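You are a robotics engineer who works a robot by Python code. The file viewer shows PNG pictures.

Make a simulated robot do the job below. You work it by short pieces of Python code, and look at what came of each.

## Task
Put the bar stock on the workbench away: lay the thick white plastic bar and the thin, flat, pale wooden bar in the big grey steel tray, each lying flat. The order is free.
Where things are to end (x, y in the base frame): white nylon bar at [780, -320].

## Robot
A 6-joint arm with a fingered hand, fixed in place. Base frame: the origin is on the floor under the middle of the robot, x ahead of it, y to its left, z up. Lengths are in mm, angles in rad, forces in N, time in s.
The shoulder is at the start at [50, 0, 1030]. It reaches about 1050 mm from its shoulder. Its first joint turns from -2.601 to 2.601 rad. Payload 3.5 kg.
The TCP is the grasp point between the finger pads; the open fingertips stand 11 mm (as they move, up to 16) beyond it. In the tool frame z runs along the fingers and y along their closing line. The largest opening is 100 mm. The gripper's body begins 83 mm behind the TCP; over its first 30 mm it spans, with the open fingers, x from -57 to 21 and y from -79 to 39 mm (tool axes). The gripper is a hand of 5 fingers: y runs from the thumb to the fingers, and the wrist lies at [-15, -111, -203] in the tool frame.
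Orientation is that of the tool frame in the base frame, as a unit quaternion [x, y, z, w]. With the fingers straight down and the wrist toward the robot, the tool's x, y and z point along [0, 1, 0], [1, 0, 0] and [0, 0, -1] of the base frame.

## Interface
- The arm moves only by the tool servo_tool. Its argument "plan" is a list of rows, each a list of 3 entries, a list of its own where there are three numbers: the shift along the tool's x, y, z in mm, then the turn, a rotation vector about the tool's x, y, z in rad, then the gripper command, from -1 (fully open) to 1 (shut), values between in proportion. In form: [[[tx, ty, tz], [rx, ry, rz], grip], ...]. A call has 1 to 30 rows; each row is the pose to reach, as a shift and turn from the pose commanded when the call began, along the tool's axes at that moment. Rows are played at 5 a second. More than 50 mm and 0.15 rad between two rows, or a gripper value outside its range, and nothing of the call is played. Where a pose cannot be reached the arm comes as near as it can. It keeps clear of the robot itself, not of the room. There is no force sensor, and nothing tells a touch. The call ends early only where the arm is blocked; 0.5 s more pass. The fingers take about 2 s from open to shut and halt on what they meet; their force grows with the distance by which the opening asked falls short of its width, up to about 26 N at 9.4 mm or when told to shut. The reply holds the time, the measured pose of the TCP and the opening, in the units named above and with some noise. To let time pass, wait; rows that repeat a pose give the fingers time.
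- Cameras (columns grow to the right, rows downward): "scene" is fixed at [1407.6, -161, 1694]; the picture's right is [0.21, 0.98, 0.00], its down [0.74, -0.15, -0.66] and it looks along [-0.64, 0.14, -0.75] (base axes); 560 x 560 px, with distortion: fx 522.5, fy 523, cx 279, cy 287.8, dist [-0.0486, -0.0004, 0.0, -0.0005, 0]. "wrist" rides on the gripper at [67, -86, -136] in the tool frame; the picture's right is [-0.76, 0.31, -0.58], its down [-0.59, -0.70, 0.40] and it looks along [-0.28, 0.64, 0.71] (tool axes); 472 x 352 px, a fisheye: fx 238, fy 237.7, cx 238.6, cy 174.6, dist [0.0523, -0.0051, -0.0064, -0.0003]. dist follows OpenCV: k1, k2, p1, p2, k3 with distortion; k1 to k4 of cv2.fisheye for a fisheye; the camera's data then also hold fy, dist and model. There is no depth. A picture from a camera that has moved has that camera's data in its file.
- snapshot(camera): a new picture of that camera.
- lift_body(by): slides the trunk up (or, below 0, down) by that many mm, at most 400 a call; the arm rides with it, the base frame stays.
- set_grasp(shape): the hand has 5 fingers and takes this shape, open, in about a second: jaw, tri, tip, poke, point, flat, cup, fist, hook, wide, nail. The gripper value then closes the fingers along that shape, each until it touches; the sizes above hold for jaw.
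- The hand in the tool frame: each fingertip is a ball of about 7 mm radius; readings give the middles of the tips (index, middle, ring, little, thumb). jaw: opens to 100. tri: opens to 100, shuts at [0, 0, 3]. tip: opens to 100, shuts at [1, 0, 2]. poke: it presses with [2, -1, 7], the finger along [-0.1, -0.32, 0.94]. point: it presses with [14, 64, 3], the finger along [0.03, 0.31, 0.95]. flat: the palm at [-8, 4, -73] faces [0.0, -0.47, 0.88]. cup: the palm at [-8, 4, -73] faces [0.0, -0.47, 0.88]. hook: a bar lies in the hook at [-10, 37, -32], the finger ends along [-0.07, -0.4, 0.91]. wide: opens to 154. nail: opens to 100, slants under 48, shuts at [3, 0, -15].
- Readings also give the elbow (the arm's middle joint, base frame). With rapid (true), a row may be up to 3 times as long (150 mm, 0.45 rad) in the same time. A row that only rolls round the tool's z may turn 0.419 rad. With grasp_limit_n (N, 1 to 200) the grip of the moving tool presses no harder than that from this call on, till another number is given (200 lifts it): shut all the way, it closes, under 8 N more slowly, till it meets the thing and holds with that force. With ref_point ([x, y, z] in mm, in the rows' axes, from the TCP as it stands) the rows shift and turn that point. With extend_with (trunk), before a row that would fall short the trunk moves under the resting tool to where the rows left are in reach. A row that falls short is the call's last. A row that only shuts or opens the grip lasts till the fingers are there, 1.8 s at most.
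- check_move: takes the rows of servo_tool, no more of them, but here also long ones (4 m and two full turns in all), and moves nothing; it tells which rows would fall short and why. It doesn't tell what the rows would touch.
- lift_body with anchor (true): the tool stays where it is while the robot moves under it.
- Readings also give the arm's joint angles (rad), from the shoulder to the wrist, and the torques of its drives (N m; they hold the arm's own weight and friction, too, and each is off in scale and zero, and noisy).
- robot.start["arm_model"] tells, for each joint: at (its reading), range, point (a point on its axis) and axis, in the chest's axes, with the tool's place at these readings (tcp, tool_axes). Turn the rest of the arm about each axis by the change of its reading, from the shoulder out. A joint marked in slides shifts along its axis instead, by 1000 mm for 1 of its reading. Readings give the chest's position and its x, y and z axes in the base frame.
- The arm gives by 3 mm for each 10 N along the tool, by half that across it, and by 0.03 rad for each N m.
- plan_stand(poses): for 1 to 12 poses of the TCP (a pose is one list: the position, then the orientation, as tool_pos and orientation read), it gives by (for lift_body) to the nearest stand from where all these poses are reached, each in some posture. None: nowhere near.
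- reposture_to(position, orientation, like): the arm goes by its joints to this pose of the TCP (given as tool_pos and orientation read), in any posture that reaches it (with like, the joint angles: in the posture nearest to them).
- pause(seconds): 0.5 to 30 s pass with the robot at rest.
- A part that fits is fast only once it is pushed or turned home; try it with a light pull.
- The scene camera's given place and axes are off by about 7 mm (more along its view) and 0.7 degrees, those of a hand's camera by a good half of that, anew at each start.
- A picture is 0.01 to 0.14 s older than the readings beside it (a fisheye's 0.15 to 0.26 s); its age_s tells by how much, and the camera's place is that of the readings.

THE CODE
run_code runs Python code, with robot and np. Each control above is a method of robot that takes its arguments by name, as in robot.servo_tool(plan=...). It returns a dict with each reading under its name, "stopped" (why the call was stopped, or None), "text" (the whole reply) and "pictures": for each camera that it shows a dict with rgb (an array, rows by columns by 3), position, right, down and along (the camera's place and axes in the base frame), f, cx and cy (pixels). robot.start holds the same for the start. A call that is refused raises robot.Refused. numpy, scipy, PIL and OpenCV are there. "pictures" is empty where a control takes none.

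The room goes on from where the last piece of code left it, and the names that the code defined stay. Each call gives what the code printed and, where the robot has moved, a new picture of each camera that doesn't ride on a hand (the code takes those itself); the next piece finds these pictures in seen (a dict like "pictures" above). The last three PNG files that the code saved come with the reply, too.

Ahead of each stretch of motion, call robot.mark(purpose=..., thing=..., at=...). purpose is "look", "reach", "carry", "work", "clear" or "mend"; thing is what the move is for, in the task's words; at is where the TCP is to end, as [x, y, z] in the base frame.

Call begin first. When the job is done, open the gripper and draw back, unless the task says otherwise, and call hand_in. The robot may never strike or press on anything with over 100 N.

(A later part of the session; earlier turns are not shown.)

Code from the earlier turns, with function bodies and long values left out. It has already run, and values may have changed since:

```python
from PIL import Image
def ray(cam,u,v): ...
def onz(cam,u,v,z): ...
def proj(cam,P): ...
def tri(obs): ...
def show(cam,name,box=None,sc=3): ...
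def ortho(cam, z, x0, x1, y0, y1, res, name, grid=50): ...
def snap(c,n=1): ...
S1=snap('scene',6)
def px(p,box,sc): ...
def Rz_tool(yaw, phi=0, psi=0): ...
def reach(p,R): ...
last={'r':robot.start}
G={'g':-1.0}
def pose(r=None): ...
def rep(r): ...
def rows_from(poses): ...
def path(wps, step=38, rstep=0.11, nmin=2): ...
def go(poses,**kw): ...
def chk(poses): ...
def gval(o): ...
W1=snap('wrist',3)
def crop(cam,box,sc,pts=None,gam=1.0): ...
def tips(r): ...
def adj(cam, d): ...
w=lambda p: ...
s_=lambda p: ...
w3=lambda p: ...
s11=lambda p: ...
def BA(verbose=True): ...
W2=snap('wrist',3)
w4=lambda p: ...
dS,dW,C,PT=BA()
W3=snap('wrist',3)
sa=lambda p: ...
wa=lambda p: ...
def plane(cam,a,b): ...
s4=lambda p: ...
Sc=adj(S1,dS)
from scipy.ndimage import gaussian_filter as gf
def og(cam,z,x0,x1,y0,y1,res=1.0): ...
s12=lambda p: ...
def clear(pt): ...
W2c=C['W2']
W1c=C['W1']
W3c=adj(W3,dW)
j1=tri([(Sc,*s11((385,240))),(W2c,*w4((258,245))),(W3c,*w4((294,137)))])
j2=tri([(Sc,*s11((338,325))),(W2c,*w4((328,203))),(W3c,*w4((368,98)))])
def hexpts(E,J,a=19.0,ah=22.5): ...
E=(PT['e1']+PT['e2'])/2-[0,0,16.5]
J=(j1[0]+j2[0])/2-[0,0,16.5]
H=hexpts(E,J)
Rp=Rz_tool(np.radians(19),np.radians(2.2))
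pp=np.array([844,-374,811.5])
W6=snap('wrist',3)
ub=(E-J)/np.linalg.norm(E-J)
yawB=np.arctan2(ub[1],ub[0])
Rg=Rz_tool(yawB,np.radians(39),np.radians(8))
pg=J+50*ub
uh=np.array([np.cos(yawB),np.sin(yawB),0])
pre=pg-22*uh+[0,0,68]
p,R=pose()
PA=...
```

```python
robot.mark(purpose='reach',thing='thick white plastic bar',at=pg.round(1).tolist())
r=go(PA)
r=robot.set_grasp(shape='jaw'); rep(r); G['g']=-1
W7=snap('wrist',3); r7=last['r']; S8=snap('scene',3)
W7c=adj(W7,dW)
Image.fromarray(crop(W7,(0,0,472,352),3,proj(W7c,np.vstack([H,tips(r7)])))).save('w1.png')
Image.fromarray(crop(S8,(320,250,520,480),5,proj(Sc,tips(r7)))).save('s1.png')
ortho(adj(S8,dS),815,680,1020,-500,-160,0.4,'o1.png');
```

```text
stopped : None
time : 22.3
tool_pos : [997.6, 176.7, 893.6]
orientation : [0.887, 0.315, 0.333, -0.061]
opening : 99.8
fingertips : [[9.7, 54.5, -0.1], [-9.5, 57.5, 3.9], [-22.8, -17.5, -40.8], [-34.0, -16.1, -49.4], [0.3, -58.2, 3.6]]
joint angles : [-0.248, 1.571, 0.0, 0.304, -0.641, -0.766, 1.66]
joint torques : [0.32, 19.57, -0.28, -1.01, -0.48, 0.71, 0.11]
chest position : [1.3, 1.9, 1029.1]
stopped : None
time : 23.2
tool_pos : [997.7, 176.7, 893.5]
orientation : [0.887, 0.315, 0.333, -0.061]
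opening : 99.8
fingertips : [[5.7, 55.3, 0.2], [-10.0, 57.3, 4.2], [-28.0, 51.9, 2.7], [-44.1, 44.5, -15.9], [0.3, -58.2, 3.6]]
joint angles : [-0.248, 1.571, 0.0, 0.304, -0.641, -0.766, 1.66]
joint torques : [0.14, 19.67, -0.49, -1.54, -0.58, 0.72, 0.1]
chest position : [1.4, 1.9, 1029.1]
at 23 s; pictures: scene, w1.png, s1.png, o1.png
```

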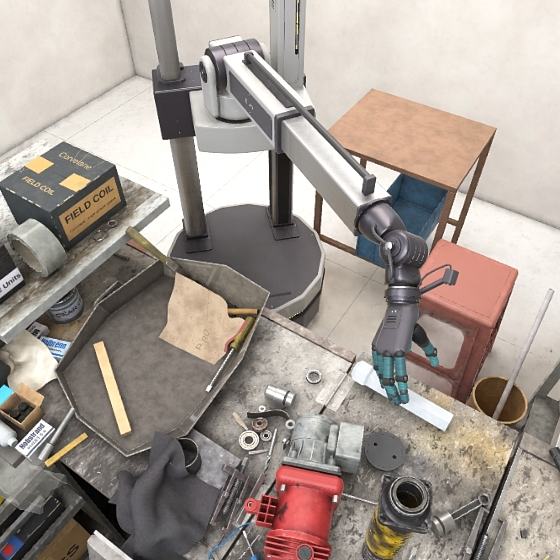

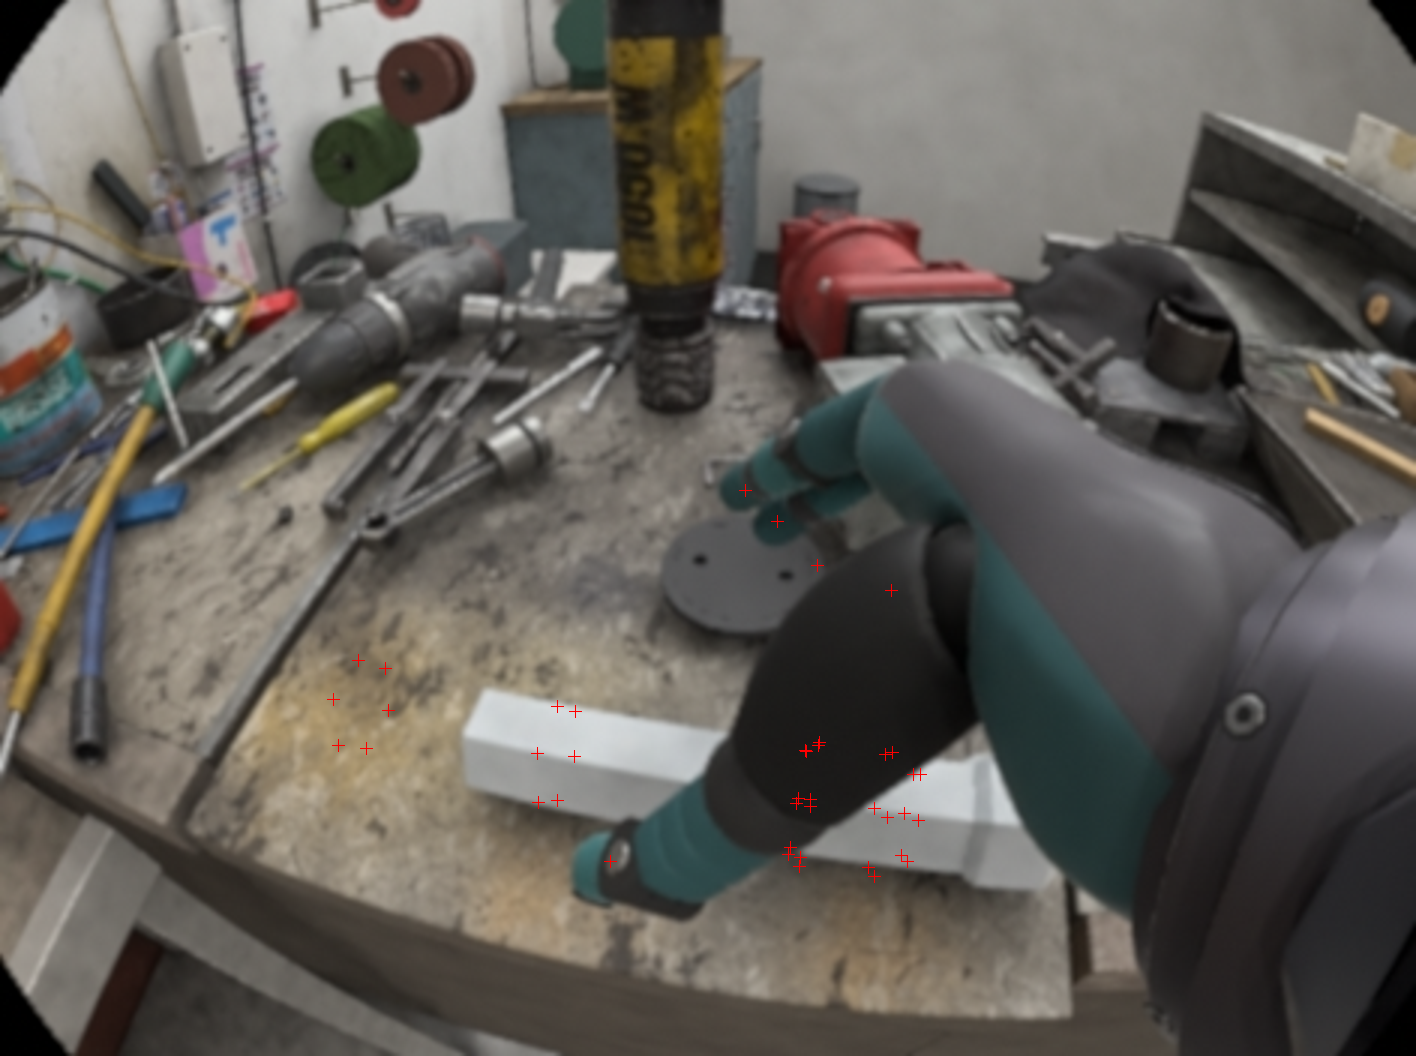

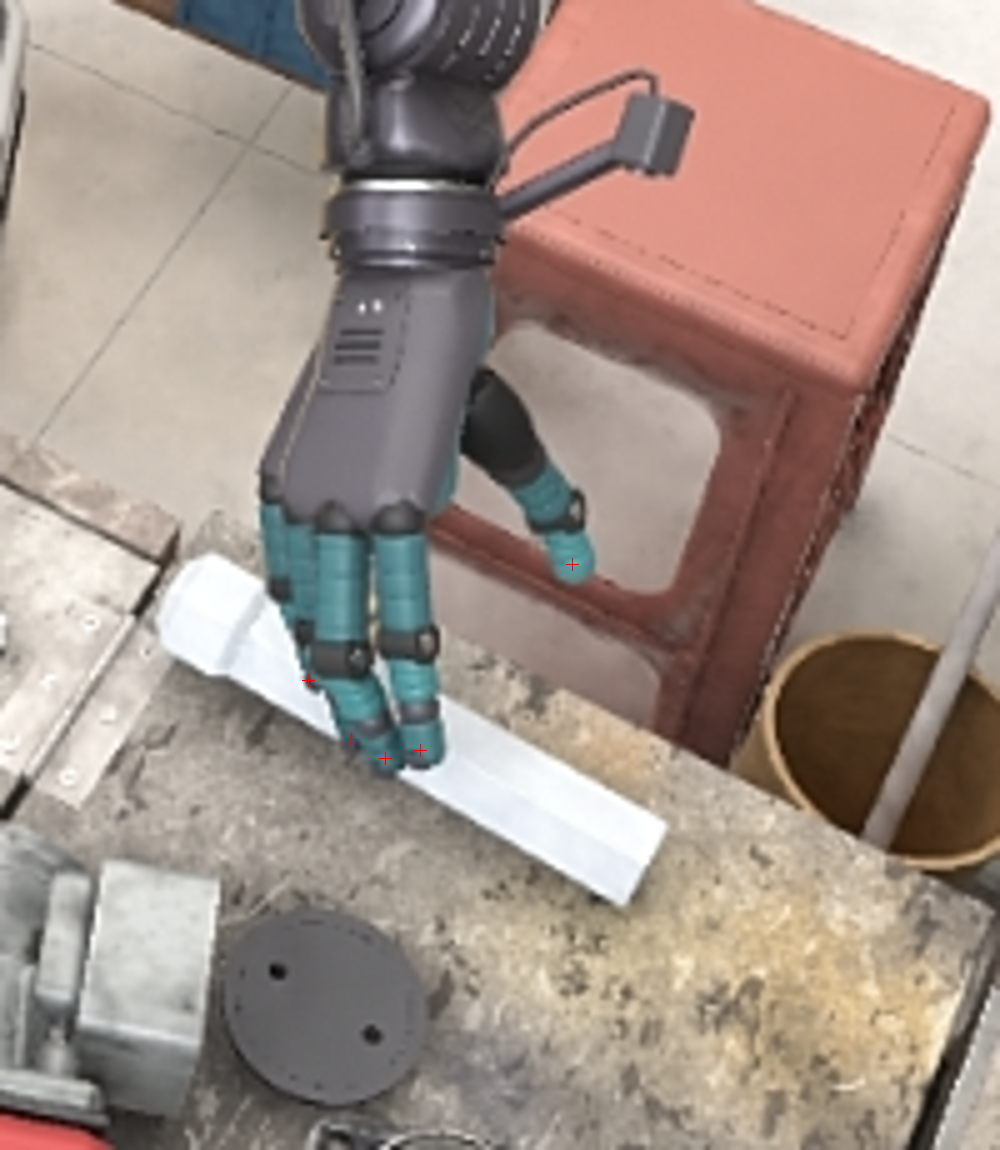

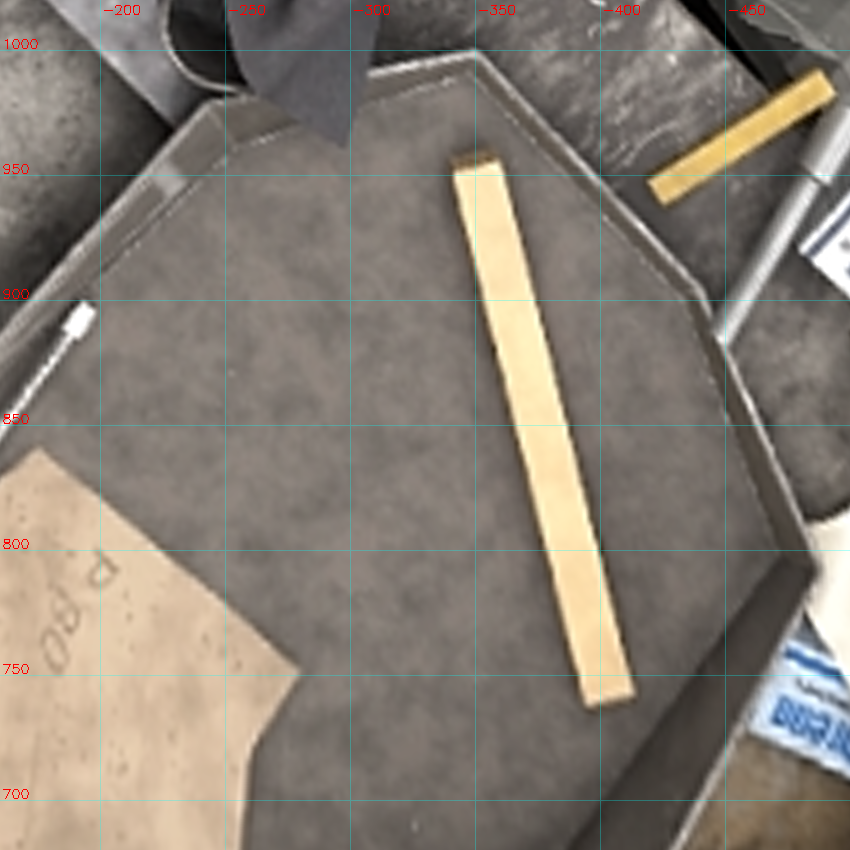

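```python
S9=snap('scene',4); W8=snap('wrist',3)
print('change since last picture',np.abs(S9['rgb'][350:450,340:470].astype(float)-S8['rgb'][350:450,340:470]).mean(), np.abs(S9['rgb'][350:450,340:470].astype(float)-S1['rgb'][350:450,340:470]).mean())
Image.fromarray(crop(S9,(340,345,470,445),11,gam=1.8)).save('s1.png')
Image.fromarray(crop(W8,(140,210,380,320),6)).save('w1.png')
d=np.abs(gf(S9['rgb'].astype(float).mean(2),1)-gf(S1['rgb'].astype(float).mean(2),1))
Image.fromarray(np.clip(d*4,0,255).astype(np.uint8)).resize((1120,1120)).save('d.png')
W8c=adj(W8,dW)
print('disc holes',proj(W8c,[PT['hole1'],PT['hole2']]),w3((700,560)),w3((786,575)))
```

```text
change since last picture 0.47974358974358977 29.897128205128205
disc holes [[232.5 185.7]
 [261.  191. ]] (232.83333333333334, 186.16666666666666) (261.5, 191.16666666666666)
at 23 s; pictures: s1.png, w1.png, d.png
```

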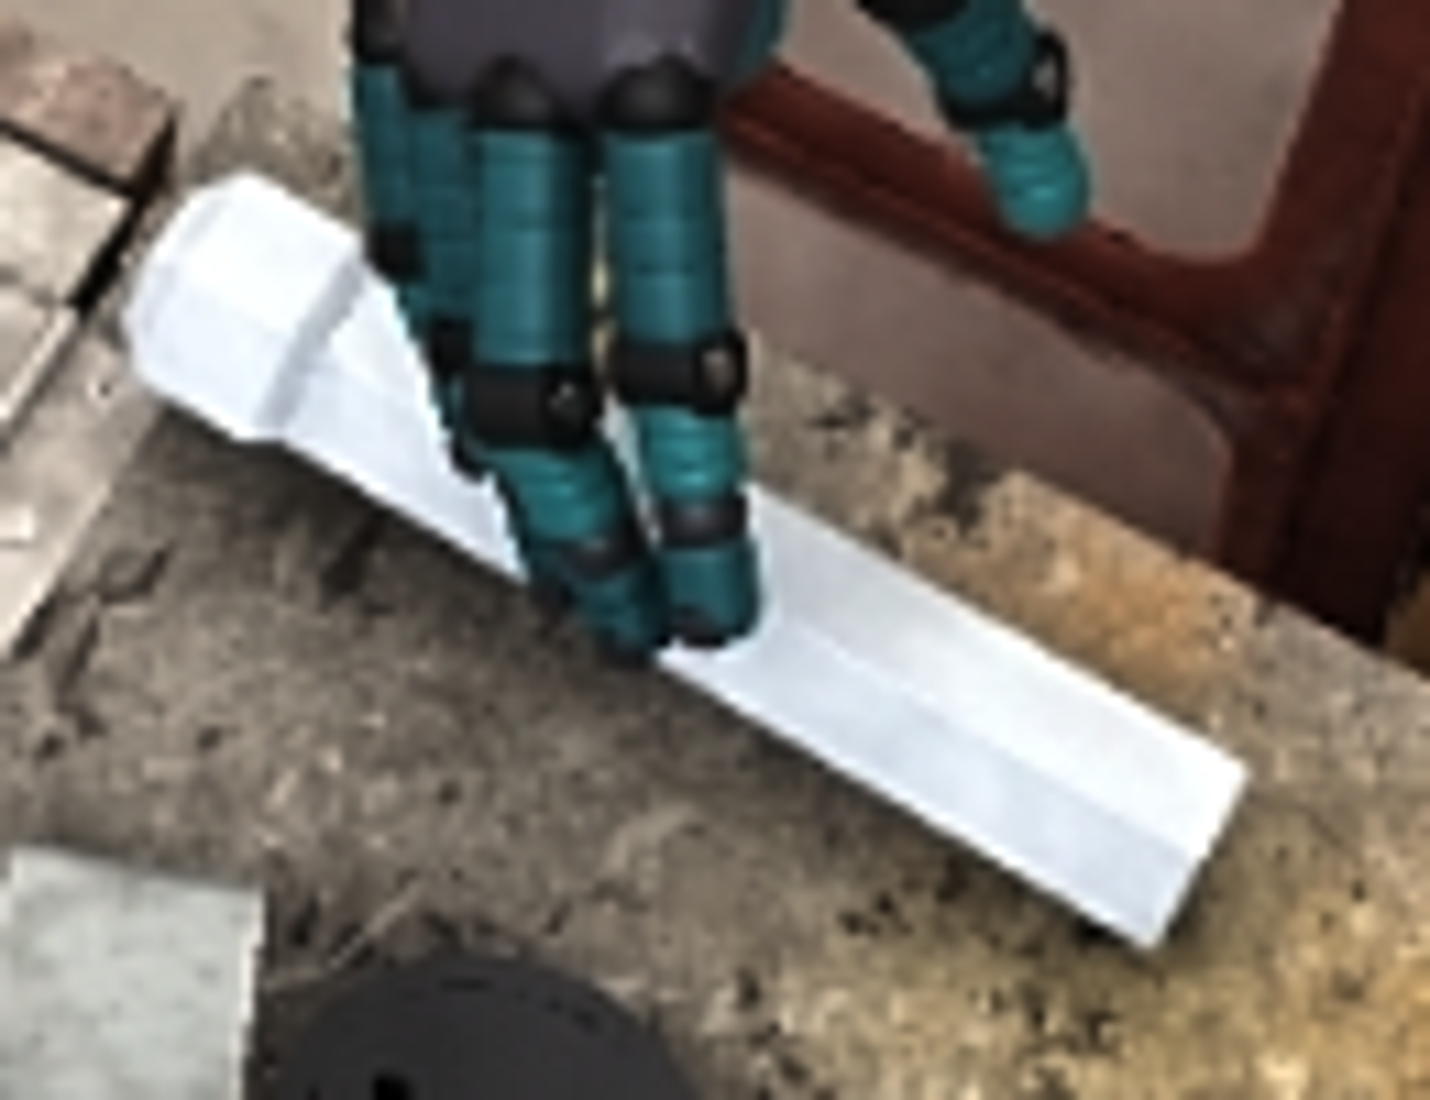

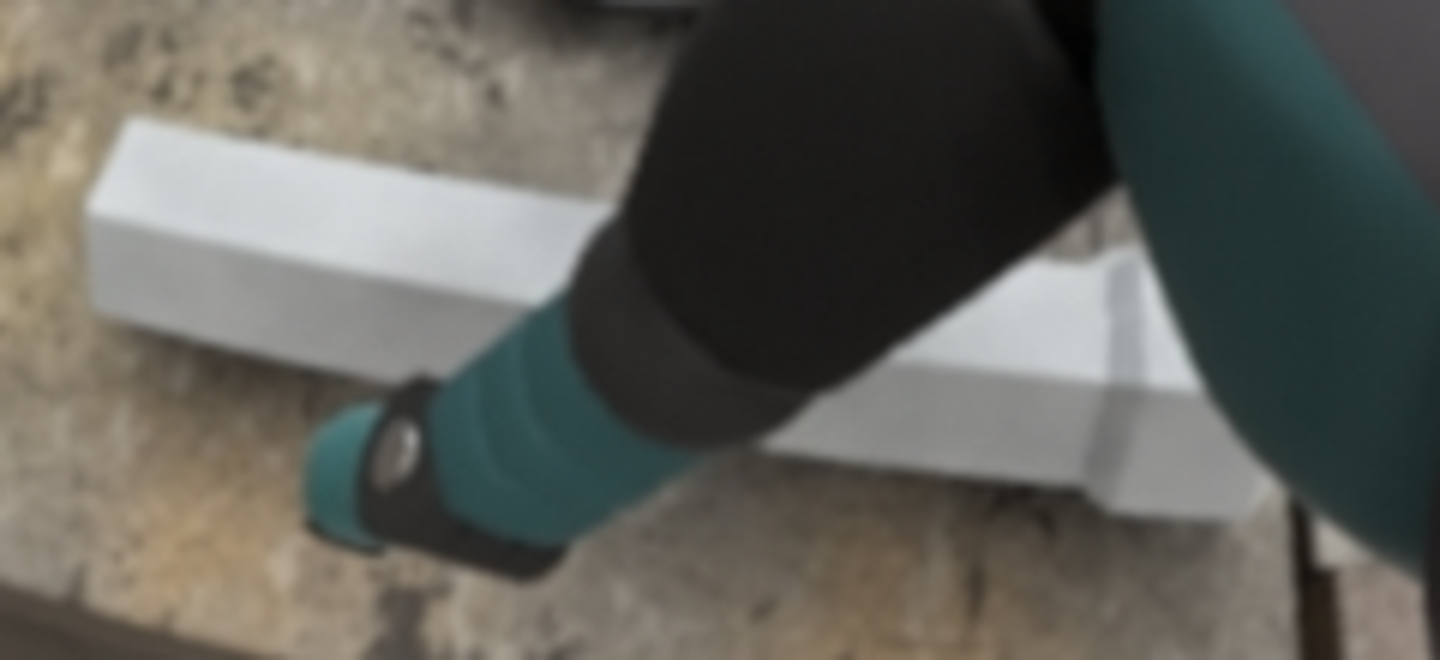

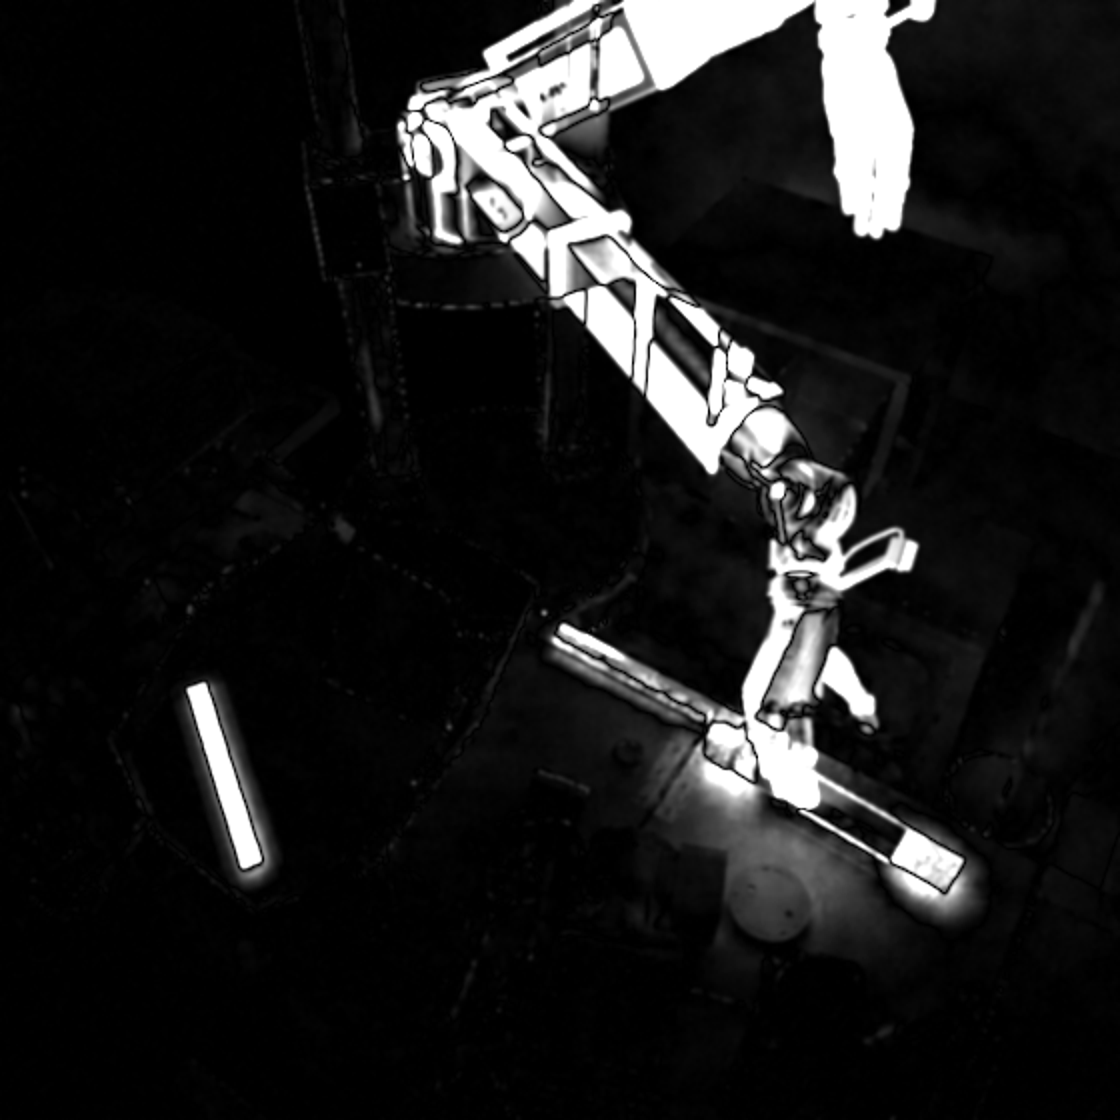

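```python
sb=lambda p:px(p,(340,345),11); wb=lambda p:px(p,(140,210),6)
e1=tri([(Sc,*sb((1207,858))),(W8c,*wb((130,117)))]); e2=tri([(Sc,*sb((1250,770))),(W8c,*wb((85,208)))])
k1=tri([(Sc,*sb((325,342))),(W8c,*wb((1105,268)))]); k2=tri([(Sc,*sb((370,268))),(W8c,*wb((1110,385)))])
print(e1,e2,k1,k2)
E2=(e1[0]+e2[0])/2-[0,0,16.7]; J2=(k1[0]+k2[0])/2-[0,0,16.7]
ub=(E2-J2)/np.linalg.norm(E2-J2); yawB=np.arctan2(ub[1],ub[0]); uh=np.array([np.cos(yawB),np.sin(yawB),0])
print(E2,J2,np.linalg.norm(E2-J2),np.degrees(yawB),E2-E,J2-J)
H2=hexpts(E2,J2,19.3,23.3)
Image.fromarray(crop(W8,(140,210,380,320),6,proj(W8c,H2))).save('w1.png')
tp=np.array([[6,27,3],[-11,27,4.5],[-28,26,1],[-43,26,-15],[0,-27,3.]])
for s in (54,):
  for ph in (18,20,22,24,26):
   for ps in (0,5,10):
    Rg=Rz_tool(yawB,np.radians(ph),np.radians(ps)); pg=J2+s*ub
    hz=(tp@Rg.T)[:,2]; pg[2]=803+8-hz.min()
    h,wv=reach(pg,Rg); print(s,ph,ps,pg,'reach',round(np.linalg.norm(wv-[50.7,0,1031]),1),'tips z',hz+pg[2])
```

```text
(array([1063.9,  224.9,  836.3]), [0.3, 0.3]) (array([1050.6,  238.8,  836. ]), [0.1, 0.1]) (array([943.1, 111.9, 840.9]), [0.1, 0.1]) (array([929. , 125.1, 838.3]), [0.0, 0.0])
[1057.3  231.8  819.4] [936.1 118.5 822.9] 165.93642840322363 43.06138092235114 [-38.8 -37.5  -0.5] [-37.7 -38.9  -1.1]
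54 18 0 [975.5 155.4 820.6] reach 814.1 tips z [819.6 812.9 811.  821.6 817.8]
54 18 5 [975.5 155.4 818.4] reach 808.9 tips z [819.7 813.  811.  821.5 813.4]
54 18 10 [975.5 155.4 818.3] reach 805.0 tips z [821.8 815.1 813.  823.3 811. ]
54 20 0 [975.5 155.4 821.5] reach 808.5 tips z [820.7 813.5 811.  820.9 818.7]
54 20 5 [975.5 155.4 819.4] reach 803.5 tips z [820.8 813.6 811.  820.8 814.4]
54 20 10 [975.5 155.4 818.2] reach 800.0 tips z [821.9 814.7 811.9 821.6 811. ]
54 22 0 [975.5 155.4 822.4] reach 803.0 tips z [821.9 814.1 811.  820.2 819.6]
54 22 5 [975.5 155.4 820.3] reach 798.3 tips z [822.  814.2 811.  820.2 815.4]
54 22 10 [975.5 155.4 818.2] reach 795.1 tips z [822.1 814.3 811.  820.  811.1]
54 24 0 [975.5 155.4 823.3] reach 797.7 tips z [823.  814.7 811.  819.5 820.6]
54 24 5 [975.5 155.4 821.2] reach 793.2 tips z [823.1 814.8 811.  819.5 816.3]
54 24 10 [975.5 155.4 819.2] reach 790.4 tips z [823.2 814.9 811.  819.3 812.2]
54 26 0 [975.5 155.4 824.2] reach 792.5 tips z [824.1 815.3 811.  818.8 821.5]
54 26 5 [975.5 155.4 822.1] reach 788.2 tips z [824.2 815.4 811.  818.8 817.3]
54 26 10 [975.5 155.4 820.1] reach 785.7 tips z [824.3 815.5 811.  818.6 813.2]
at 23 s; pictures: w1.png
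```

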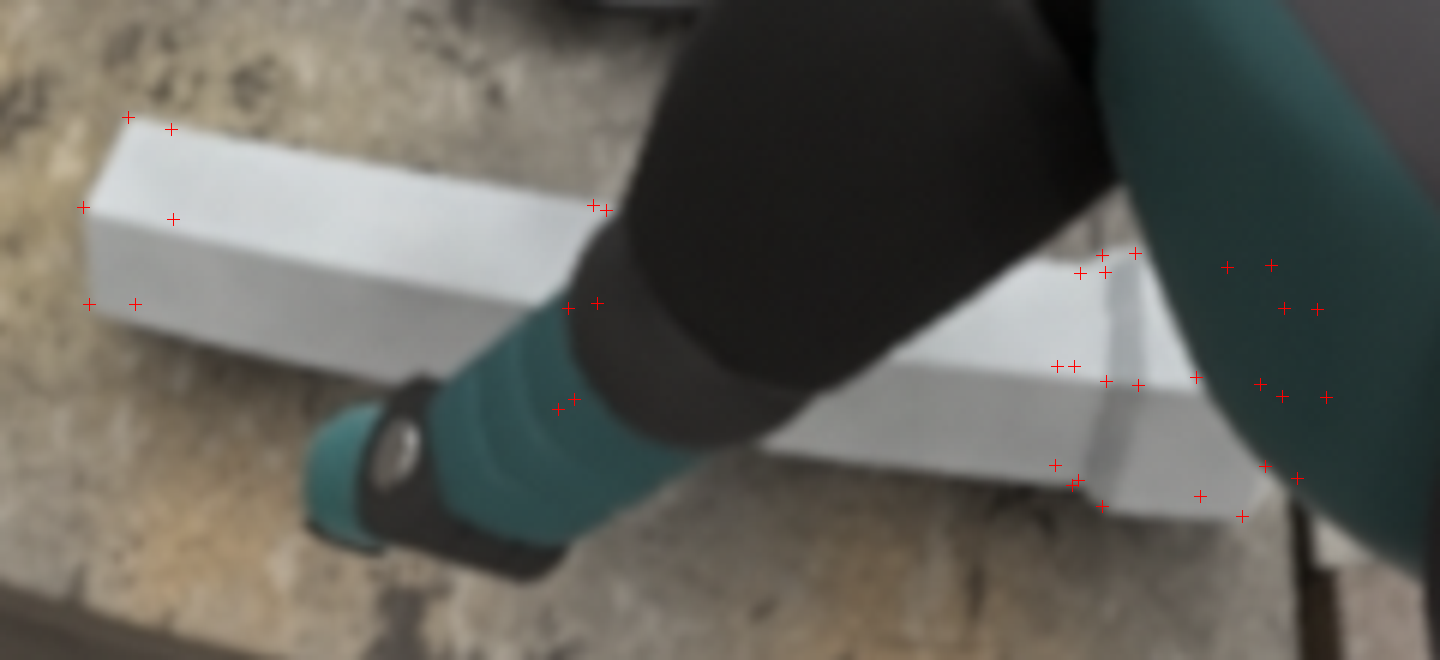

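```python
Rg=Rz_tool(yawB,np.radians(23),np.radians(4)); pg=J2+57*ub; pg[2]=822
robot.mark(purpose='reach',thing='thick white plastic bar',at=pg.round(1).tolist())
PB=path([(pg+[0,0,50]+3*uh,Rz_tool(yawB,np.radians(28),np.radians(5)),gval(72)),(pg+[0,0,26],Rg,gval(64))],step=18,rstep=0.07)
chk(PB+[(pg,Rg,gval(64))])
r=go(PB)
W9=snap('wrist',3); r9=last['r']; S10=snap('scene',3)
Image.fromarray(crop(W9,(60,100,420,340),4,proj(adj(W9,dW),np.vstack([H2,tips(r9)])))).save('w1.png')
Image.fromarray(crop(S10,(340,325,470,445),10,proj(Sc,np.vstack([H2[:6],tips(r9)])))).save('s1.png')
lat=np.array([uh[1],-uh[0],0]); T=tips(r9)
print(np.c_[(T-J2)@uh,(T-J2)@lat,T[:,2]])
```

```text
every row is in reach
fingertips at the last pose, as now bent (base frame): [[1018.0, 120.0, 826.0], [1009.0, 110.0, 816.0], [993.0, 102.0, 811.0], [971.0, 94.0, 821.0], [940.0, 202.0, 814.0]]
stopped : None
time : 25.1
tool_pos : [976.1, 155.9, 846.3]
orientation : [0.914, 0.353, 0.196, -0.041]
opening : 66.0
fingertips : [[5.3, 36.3, 4.0], [-11.1, 39.2, 3.7], [-27.4, 39.4, 0.3], [-43.4, 39.7, -14.8], [0.5, -38.4, 2.9]]
joint angles : [-0.236, 1.559, 0.0, 0.318, -0.553, -0.944, 1.393]
joint torques : [-0.09, 19.95, -0.35, -1.58, -0.55, 0.6, 0.16]
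chest position : [1.4, 1.9, 1029.1]
[[ 60.2  36.5 847. ]
 [ 44.9  39.4 841.1]
 [ 28.5  39.4 837.9]
 [  8.   38.6 845.6]
 [ 57.4 -38.1 841.4]]
at 25 s; pictures: scene, w1.png, s1.png
```

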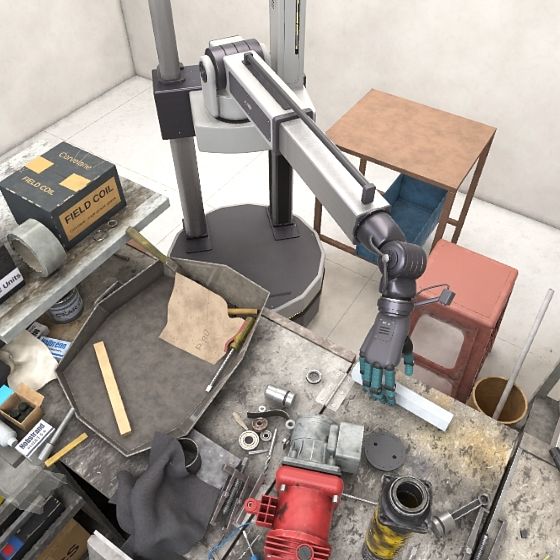

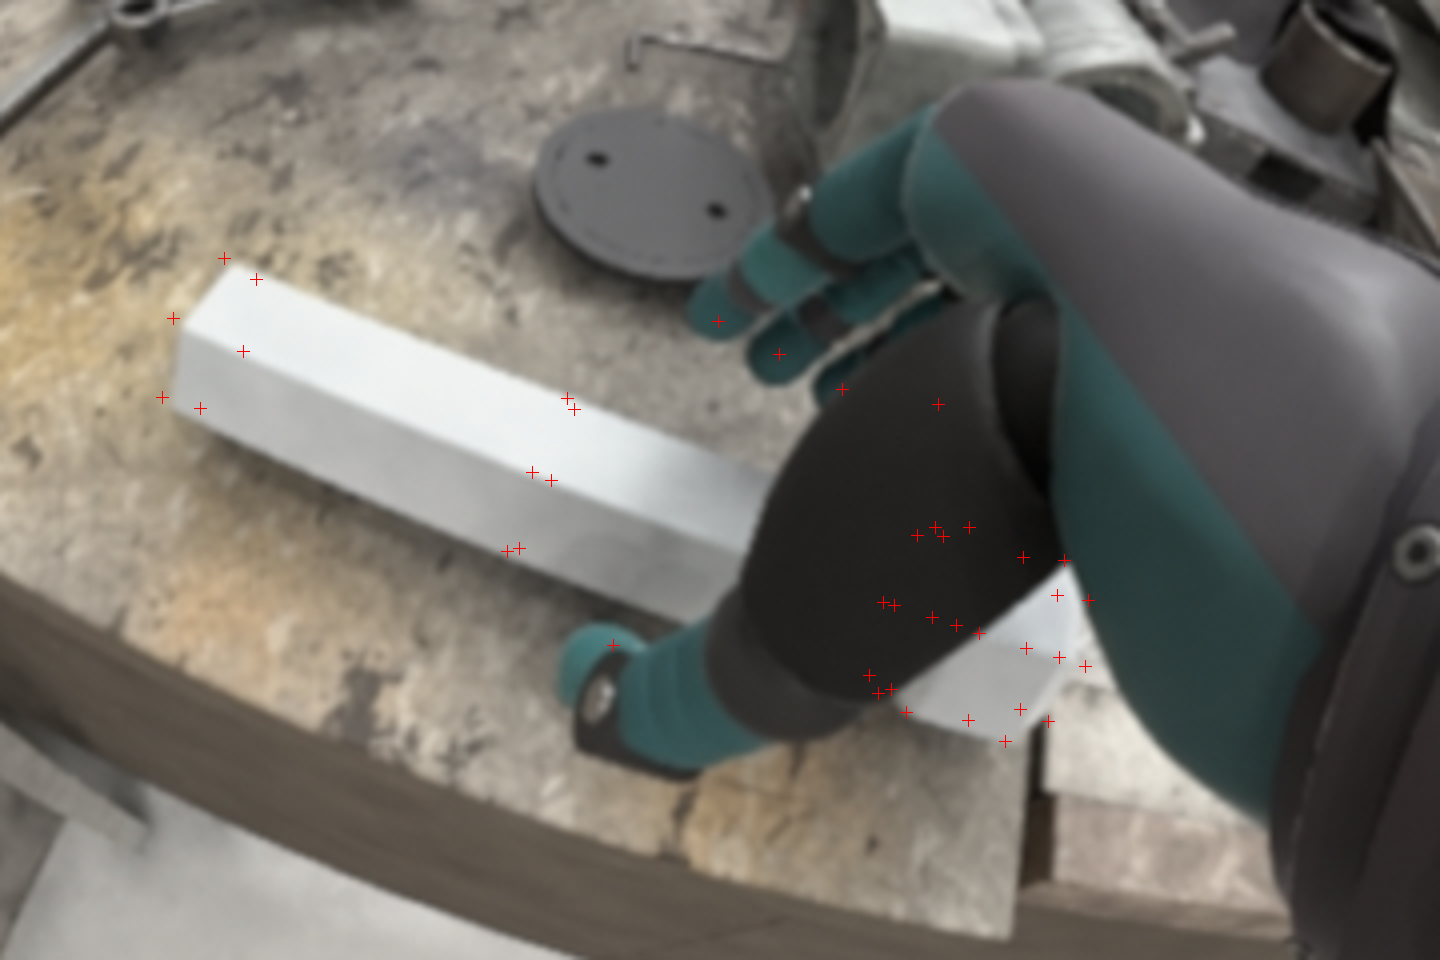

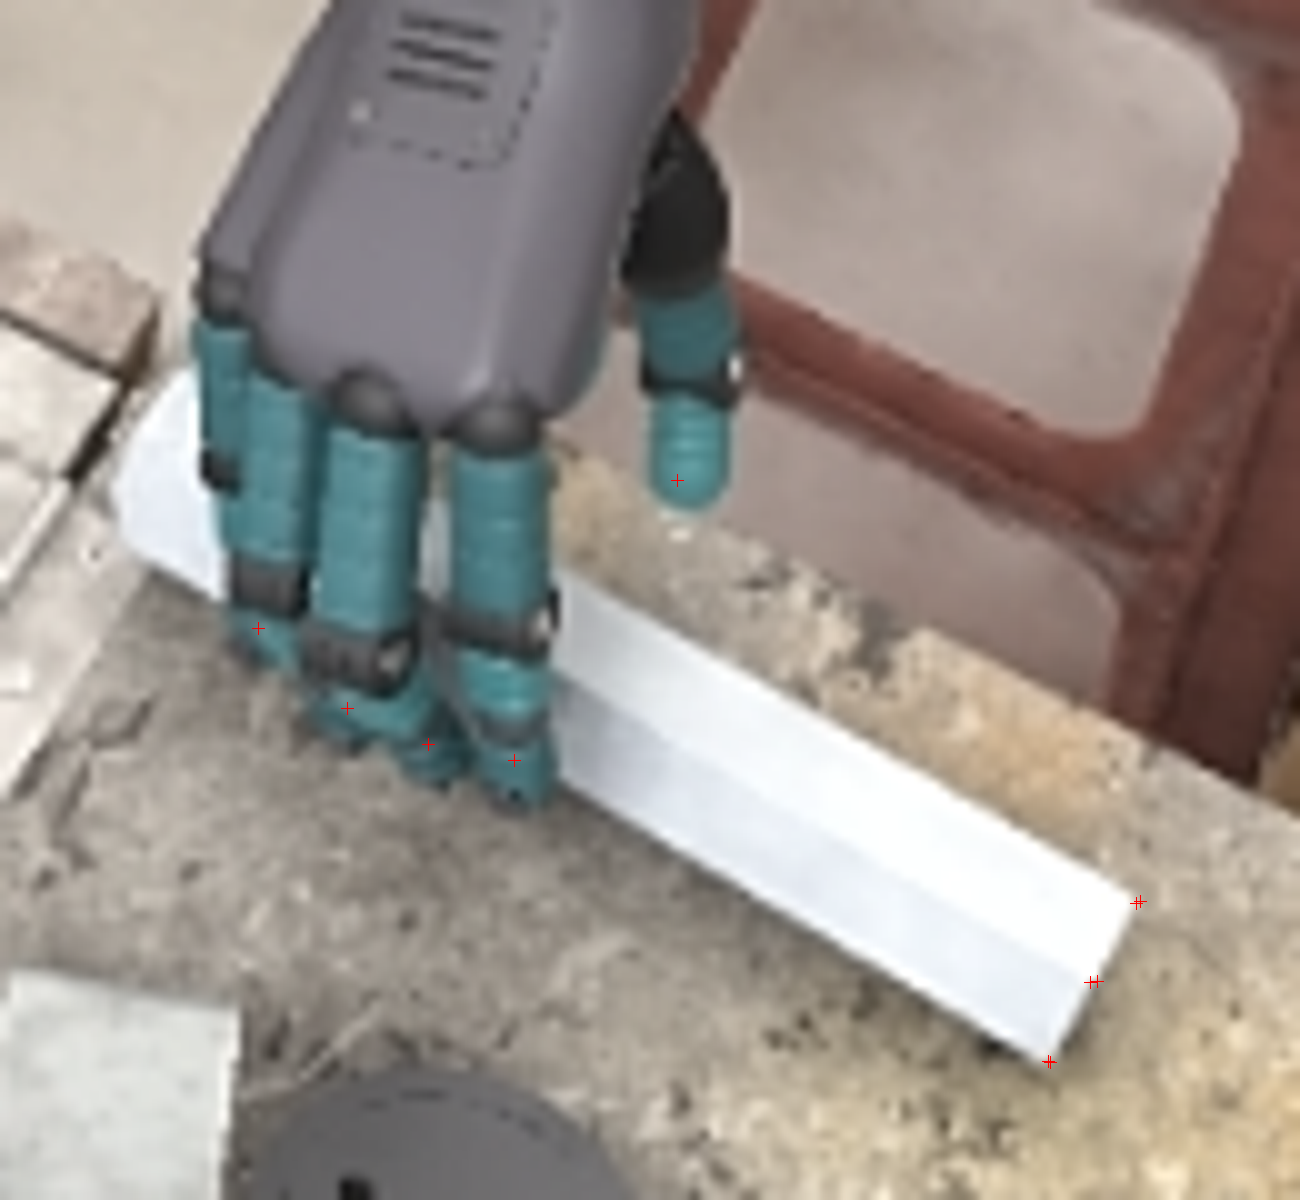

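```python
pg2=J2+56.5*ub; pg2[2]=821.5
robot.mark(purpose='reach',thing='thick white plastic bar',at=pg2.round(1).tolist())
r=go([(pg2+[0,0,14],Rg,gval(64)),(pg2+[0,0,4],Rg,gval(64)),(pg2,Rg,gval(64)),(pg2,Rg,1.0)],grasp_limit_n=20)
W10=snap('wrist',3); r10=last['r']; S11=snap('scene',3)
Image.fromarray(crop(W10,(60,100,420,340),4,proj(adj(W10,dW),np.vstack([H2,tips(r10)])))).save('w1.png')
Image.fromarray(crop(S11,(340,325,470,445),10,proj(Sc,np.vstack([H2[:6],tips(r10)])))).save('s1.png')
T=tips(r10); print(np.c_[(T-J2)@uh,(T-J2)@lat,T[:,2]])
```

```text
stopped : None
time : 27.9
tool_pos : [977.3, 157.2, 821.1]
orientation : [0.914, 0.353, 0.197, -0.041]
opening : 35.2
fingertips : [[5.2, 22.5, 4.1], [-10.9, 21.4, 3.5], [-27.8, 18.2, 1.1], [-41.7, 21.7, -10.9], [1.2, -28.1, 1.6]]
joint angles : [-0.237, 1.527, 0.0, 0.319, -0.565, -0.918, 1.414]
joint torques : [0.5, 20.64, -0.58, -2.35, -0.71, 0.85, 0.22]
chest position : [1.5, 1.9, 1029.0]
[[ 62.3  22.6 820.8]
 [ 47.3  21.5 815. ]
 [ 30.8  18.1 810.4]
 [ 13.3  20.8 816.3]
 [ 59.  -28.  818.3]]
at 28 s; pictures: scene, w1.png, s1.png
```

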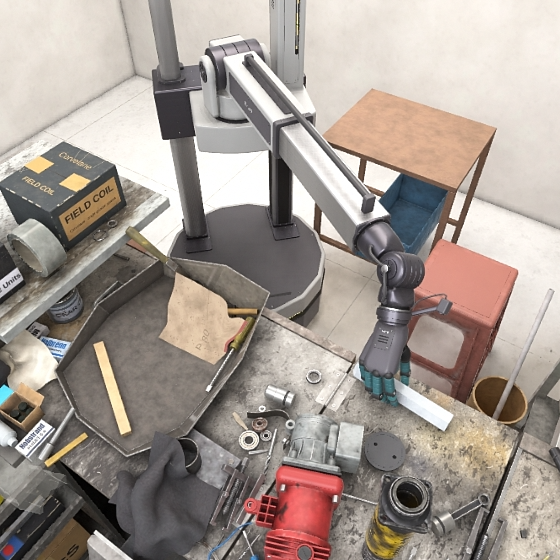

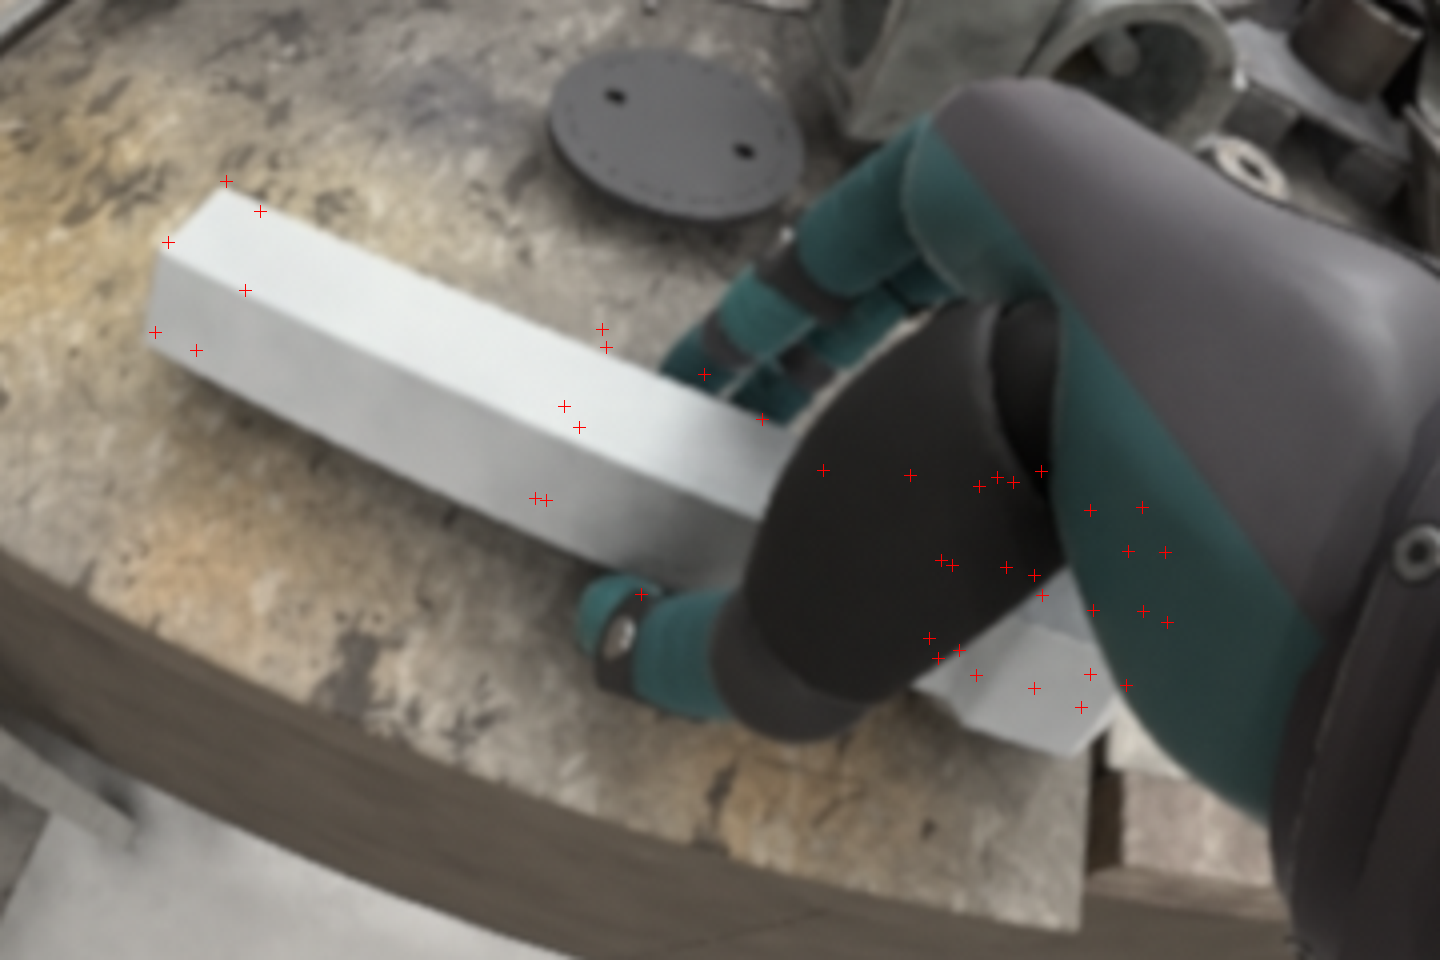

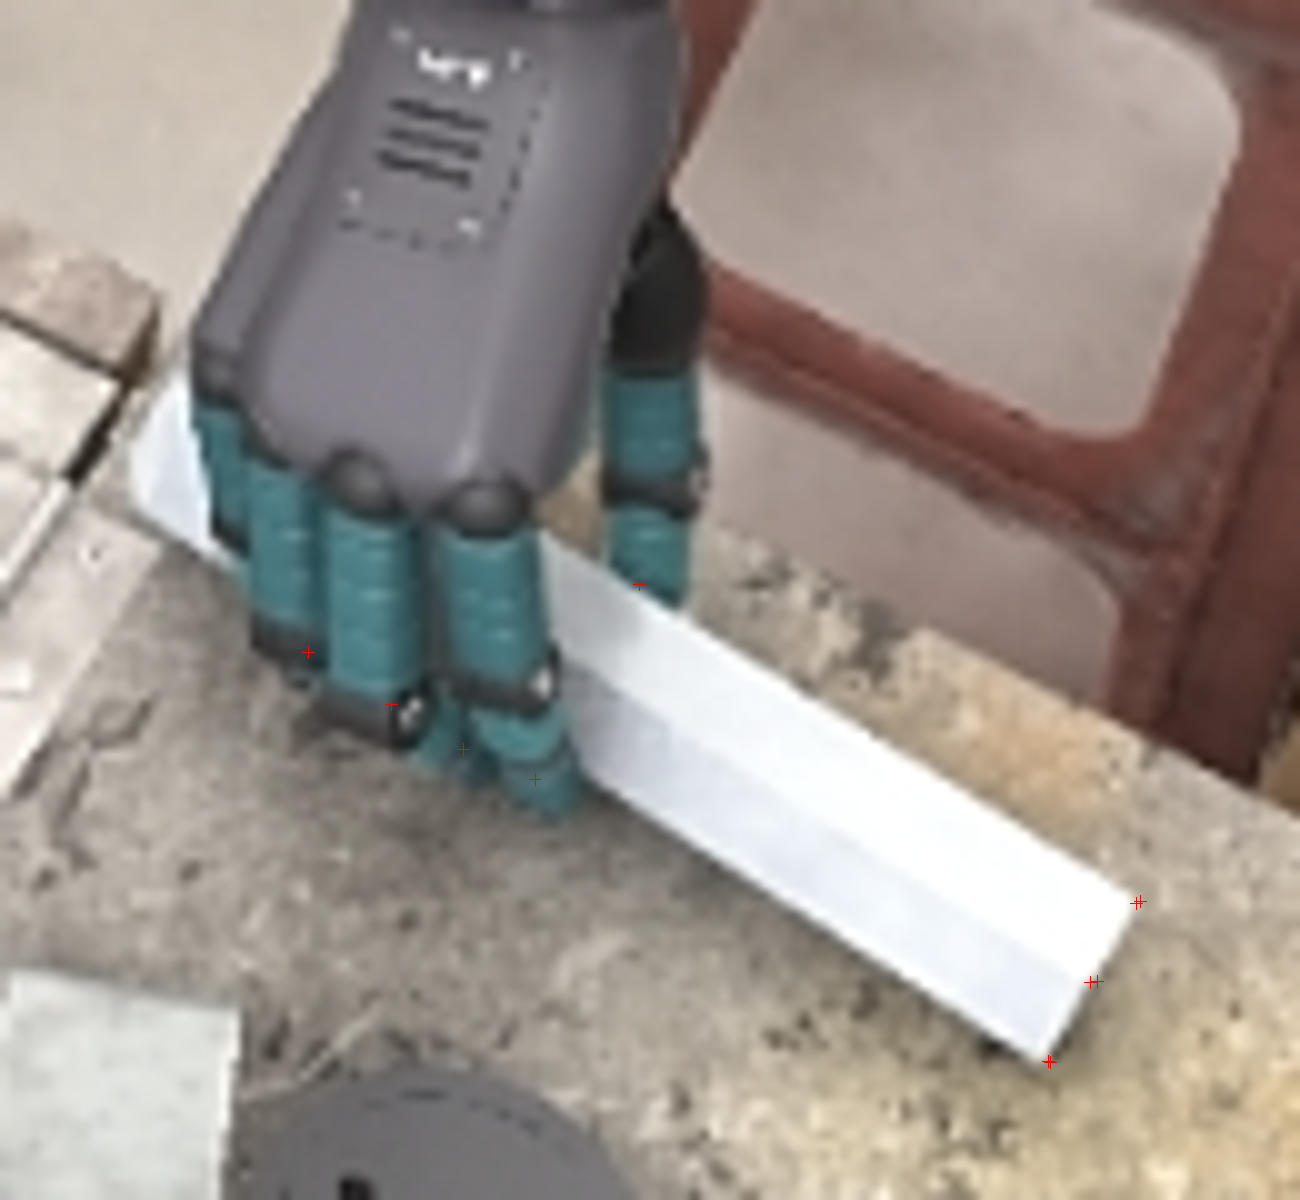

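```python
robot.mark(purpose='carry',thing='thick white plastic bar',at=[771,-322,822])
p,R=pose()
r=go([(p+[0,0,6],R,1),(p+[0,0,20],R,1),(p+[-3,-3,42],R,1),(p+[-8,-10,60],R,1)])
W11=snap('wrist',3); r11=last['r']; S12=snap('scene',3)
p1,R1=pose(); Hh=(H2-p)@R@R1.T+p1
Image.fromarray(crop(W11,(60,100,420,340),4,proj(adj(W11,dW),np.vstack([Hh])))).save('w1.png')
Image.fromarray(crop(S12,(335,300,465,420),10,proj(Sc,Hh[:6]))).save('s1.png')
```

```text
stopped : None
time : 29.2
tool_pos : [970.3, 149.2, 880.4]
orientation : [0.914, 0.353, 0.196, -0.041]
opening : 30.2
fingertips : [[5.7, 21.4, 4.4], [-10.5, 20.4, 3.0], [-26.8, 15.7, -0.4], [-43.7, 19.6, -10.9], [0.8, -27.4, 3.2]]
joint angles : [-0.227, 1.602, 0.0, 0.309, -0.532, -0.977, 1.356]
joint torques : [-0.16, 21.59, -0.39, -0.95, -0.81, 1.03, 0.32]
chest position : [1.6, 1.9, 1029.1]
at 29 s; pictures: scene, w1.png, s1.png
```

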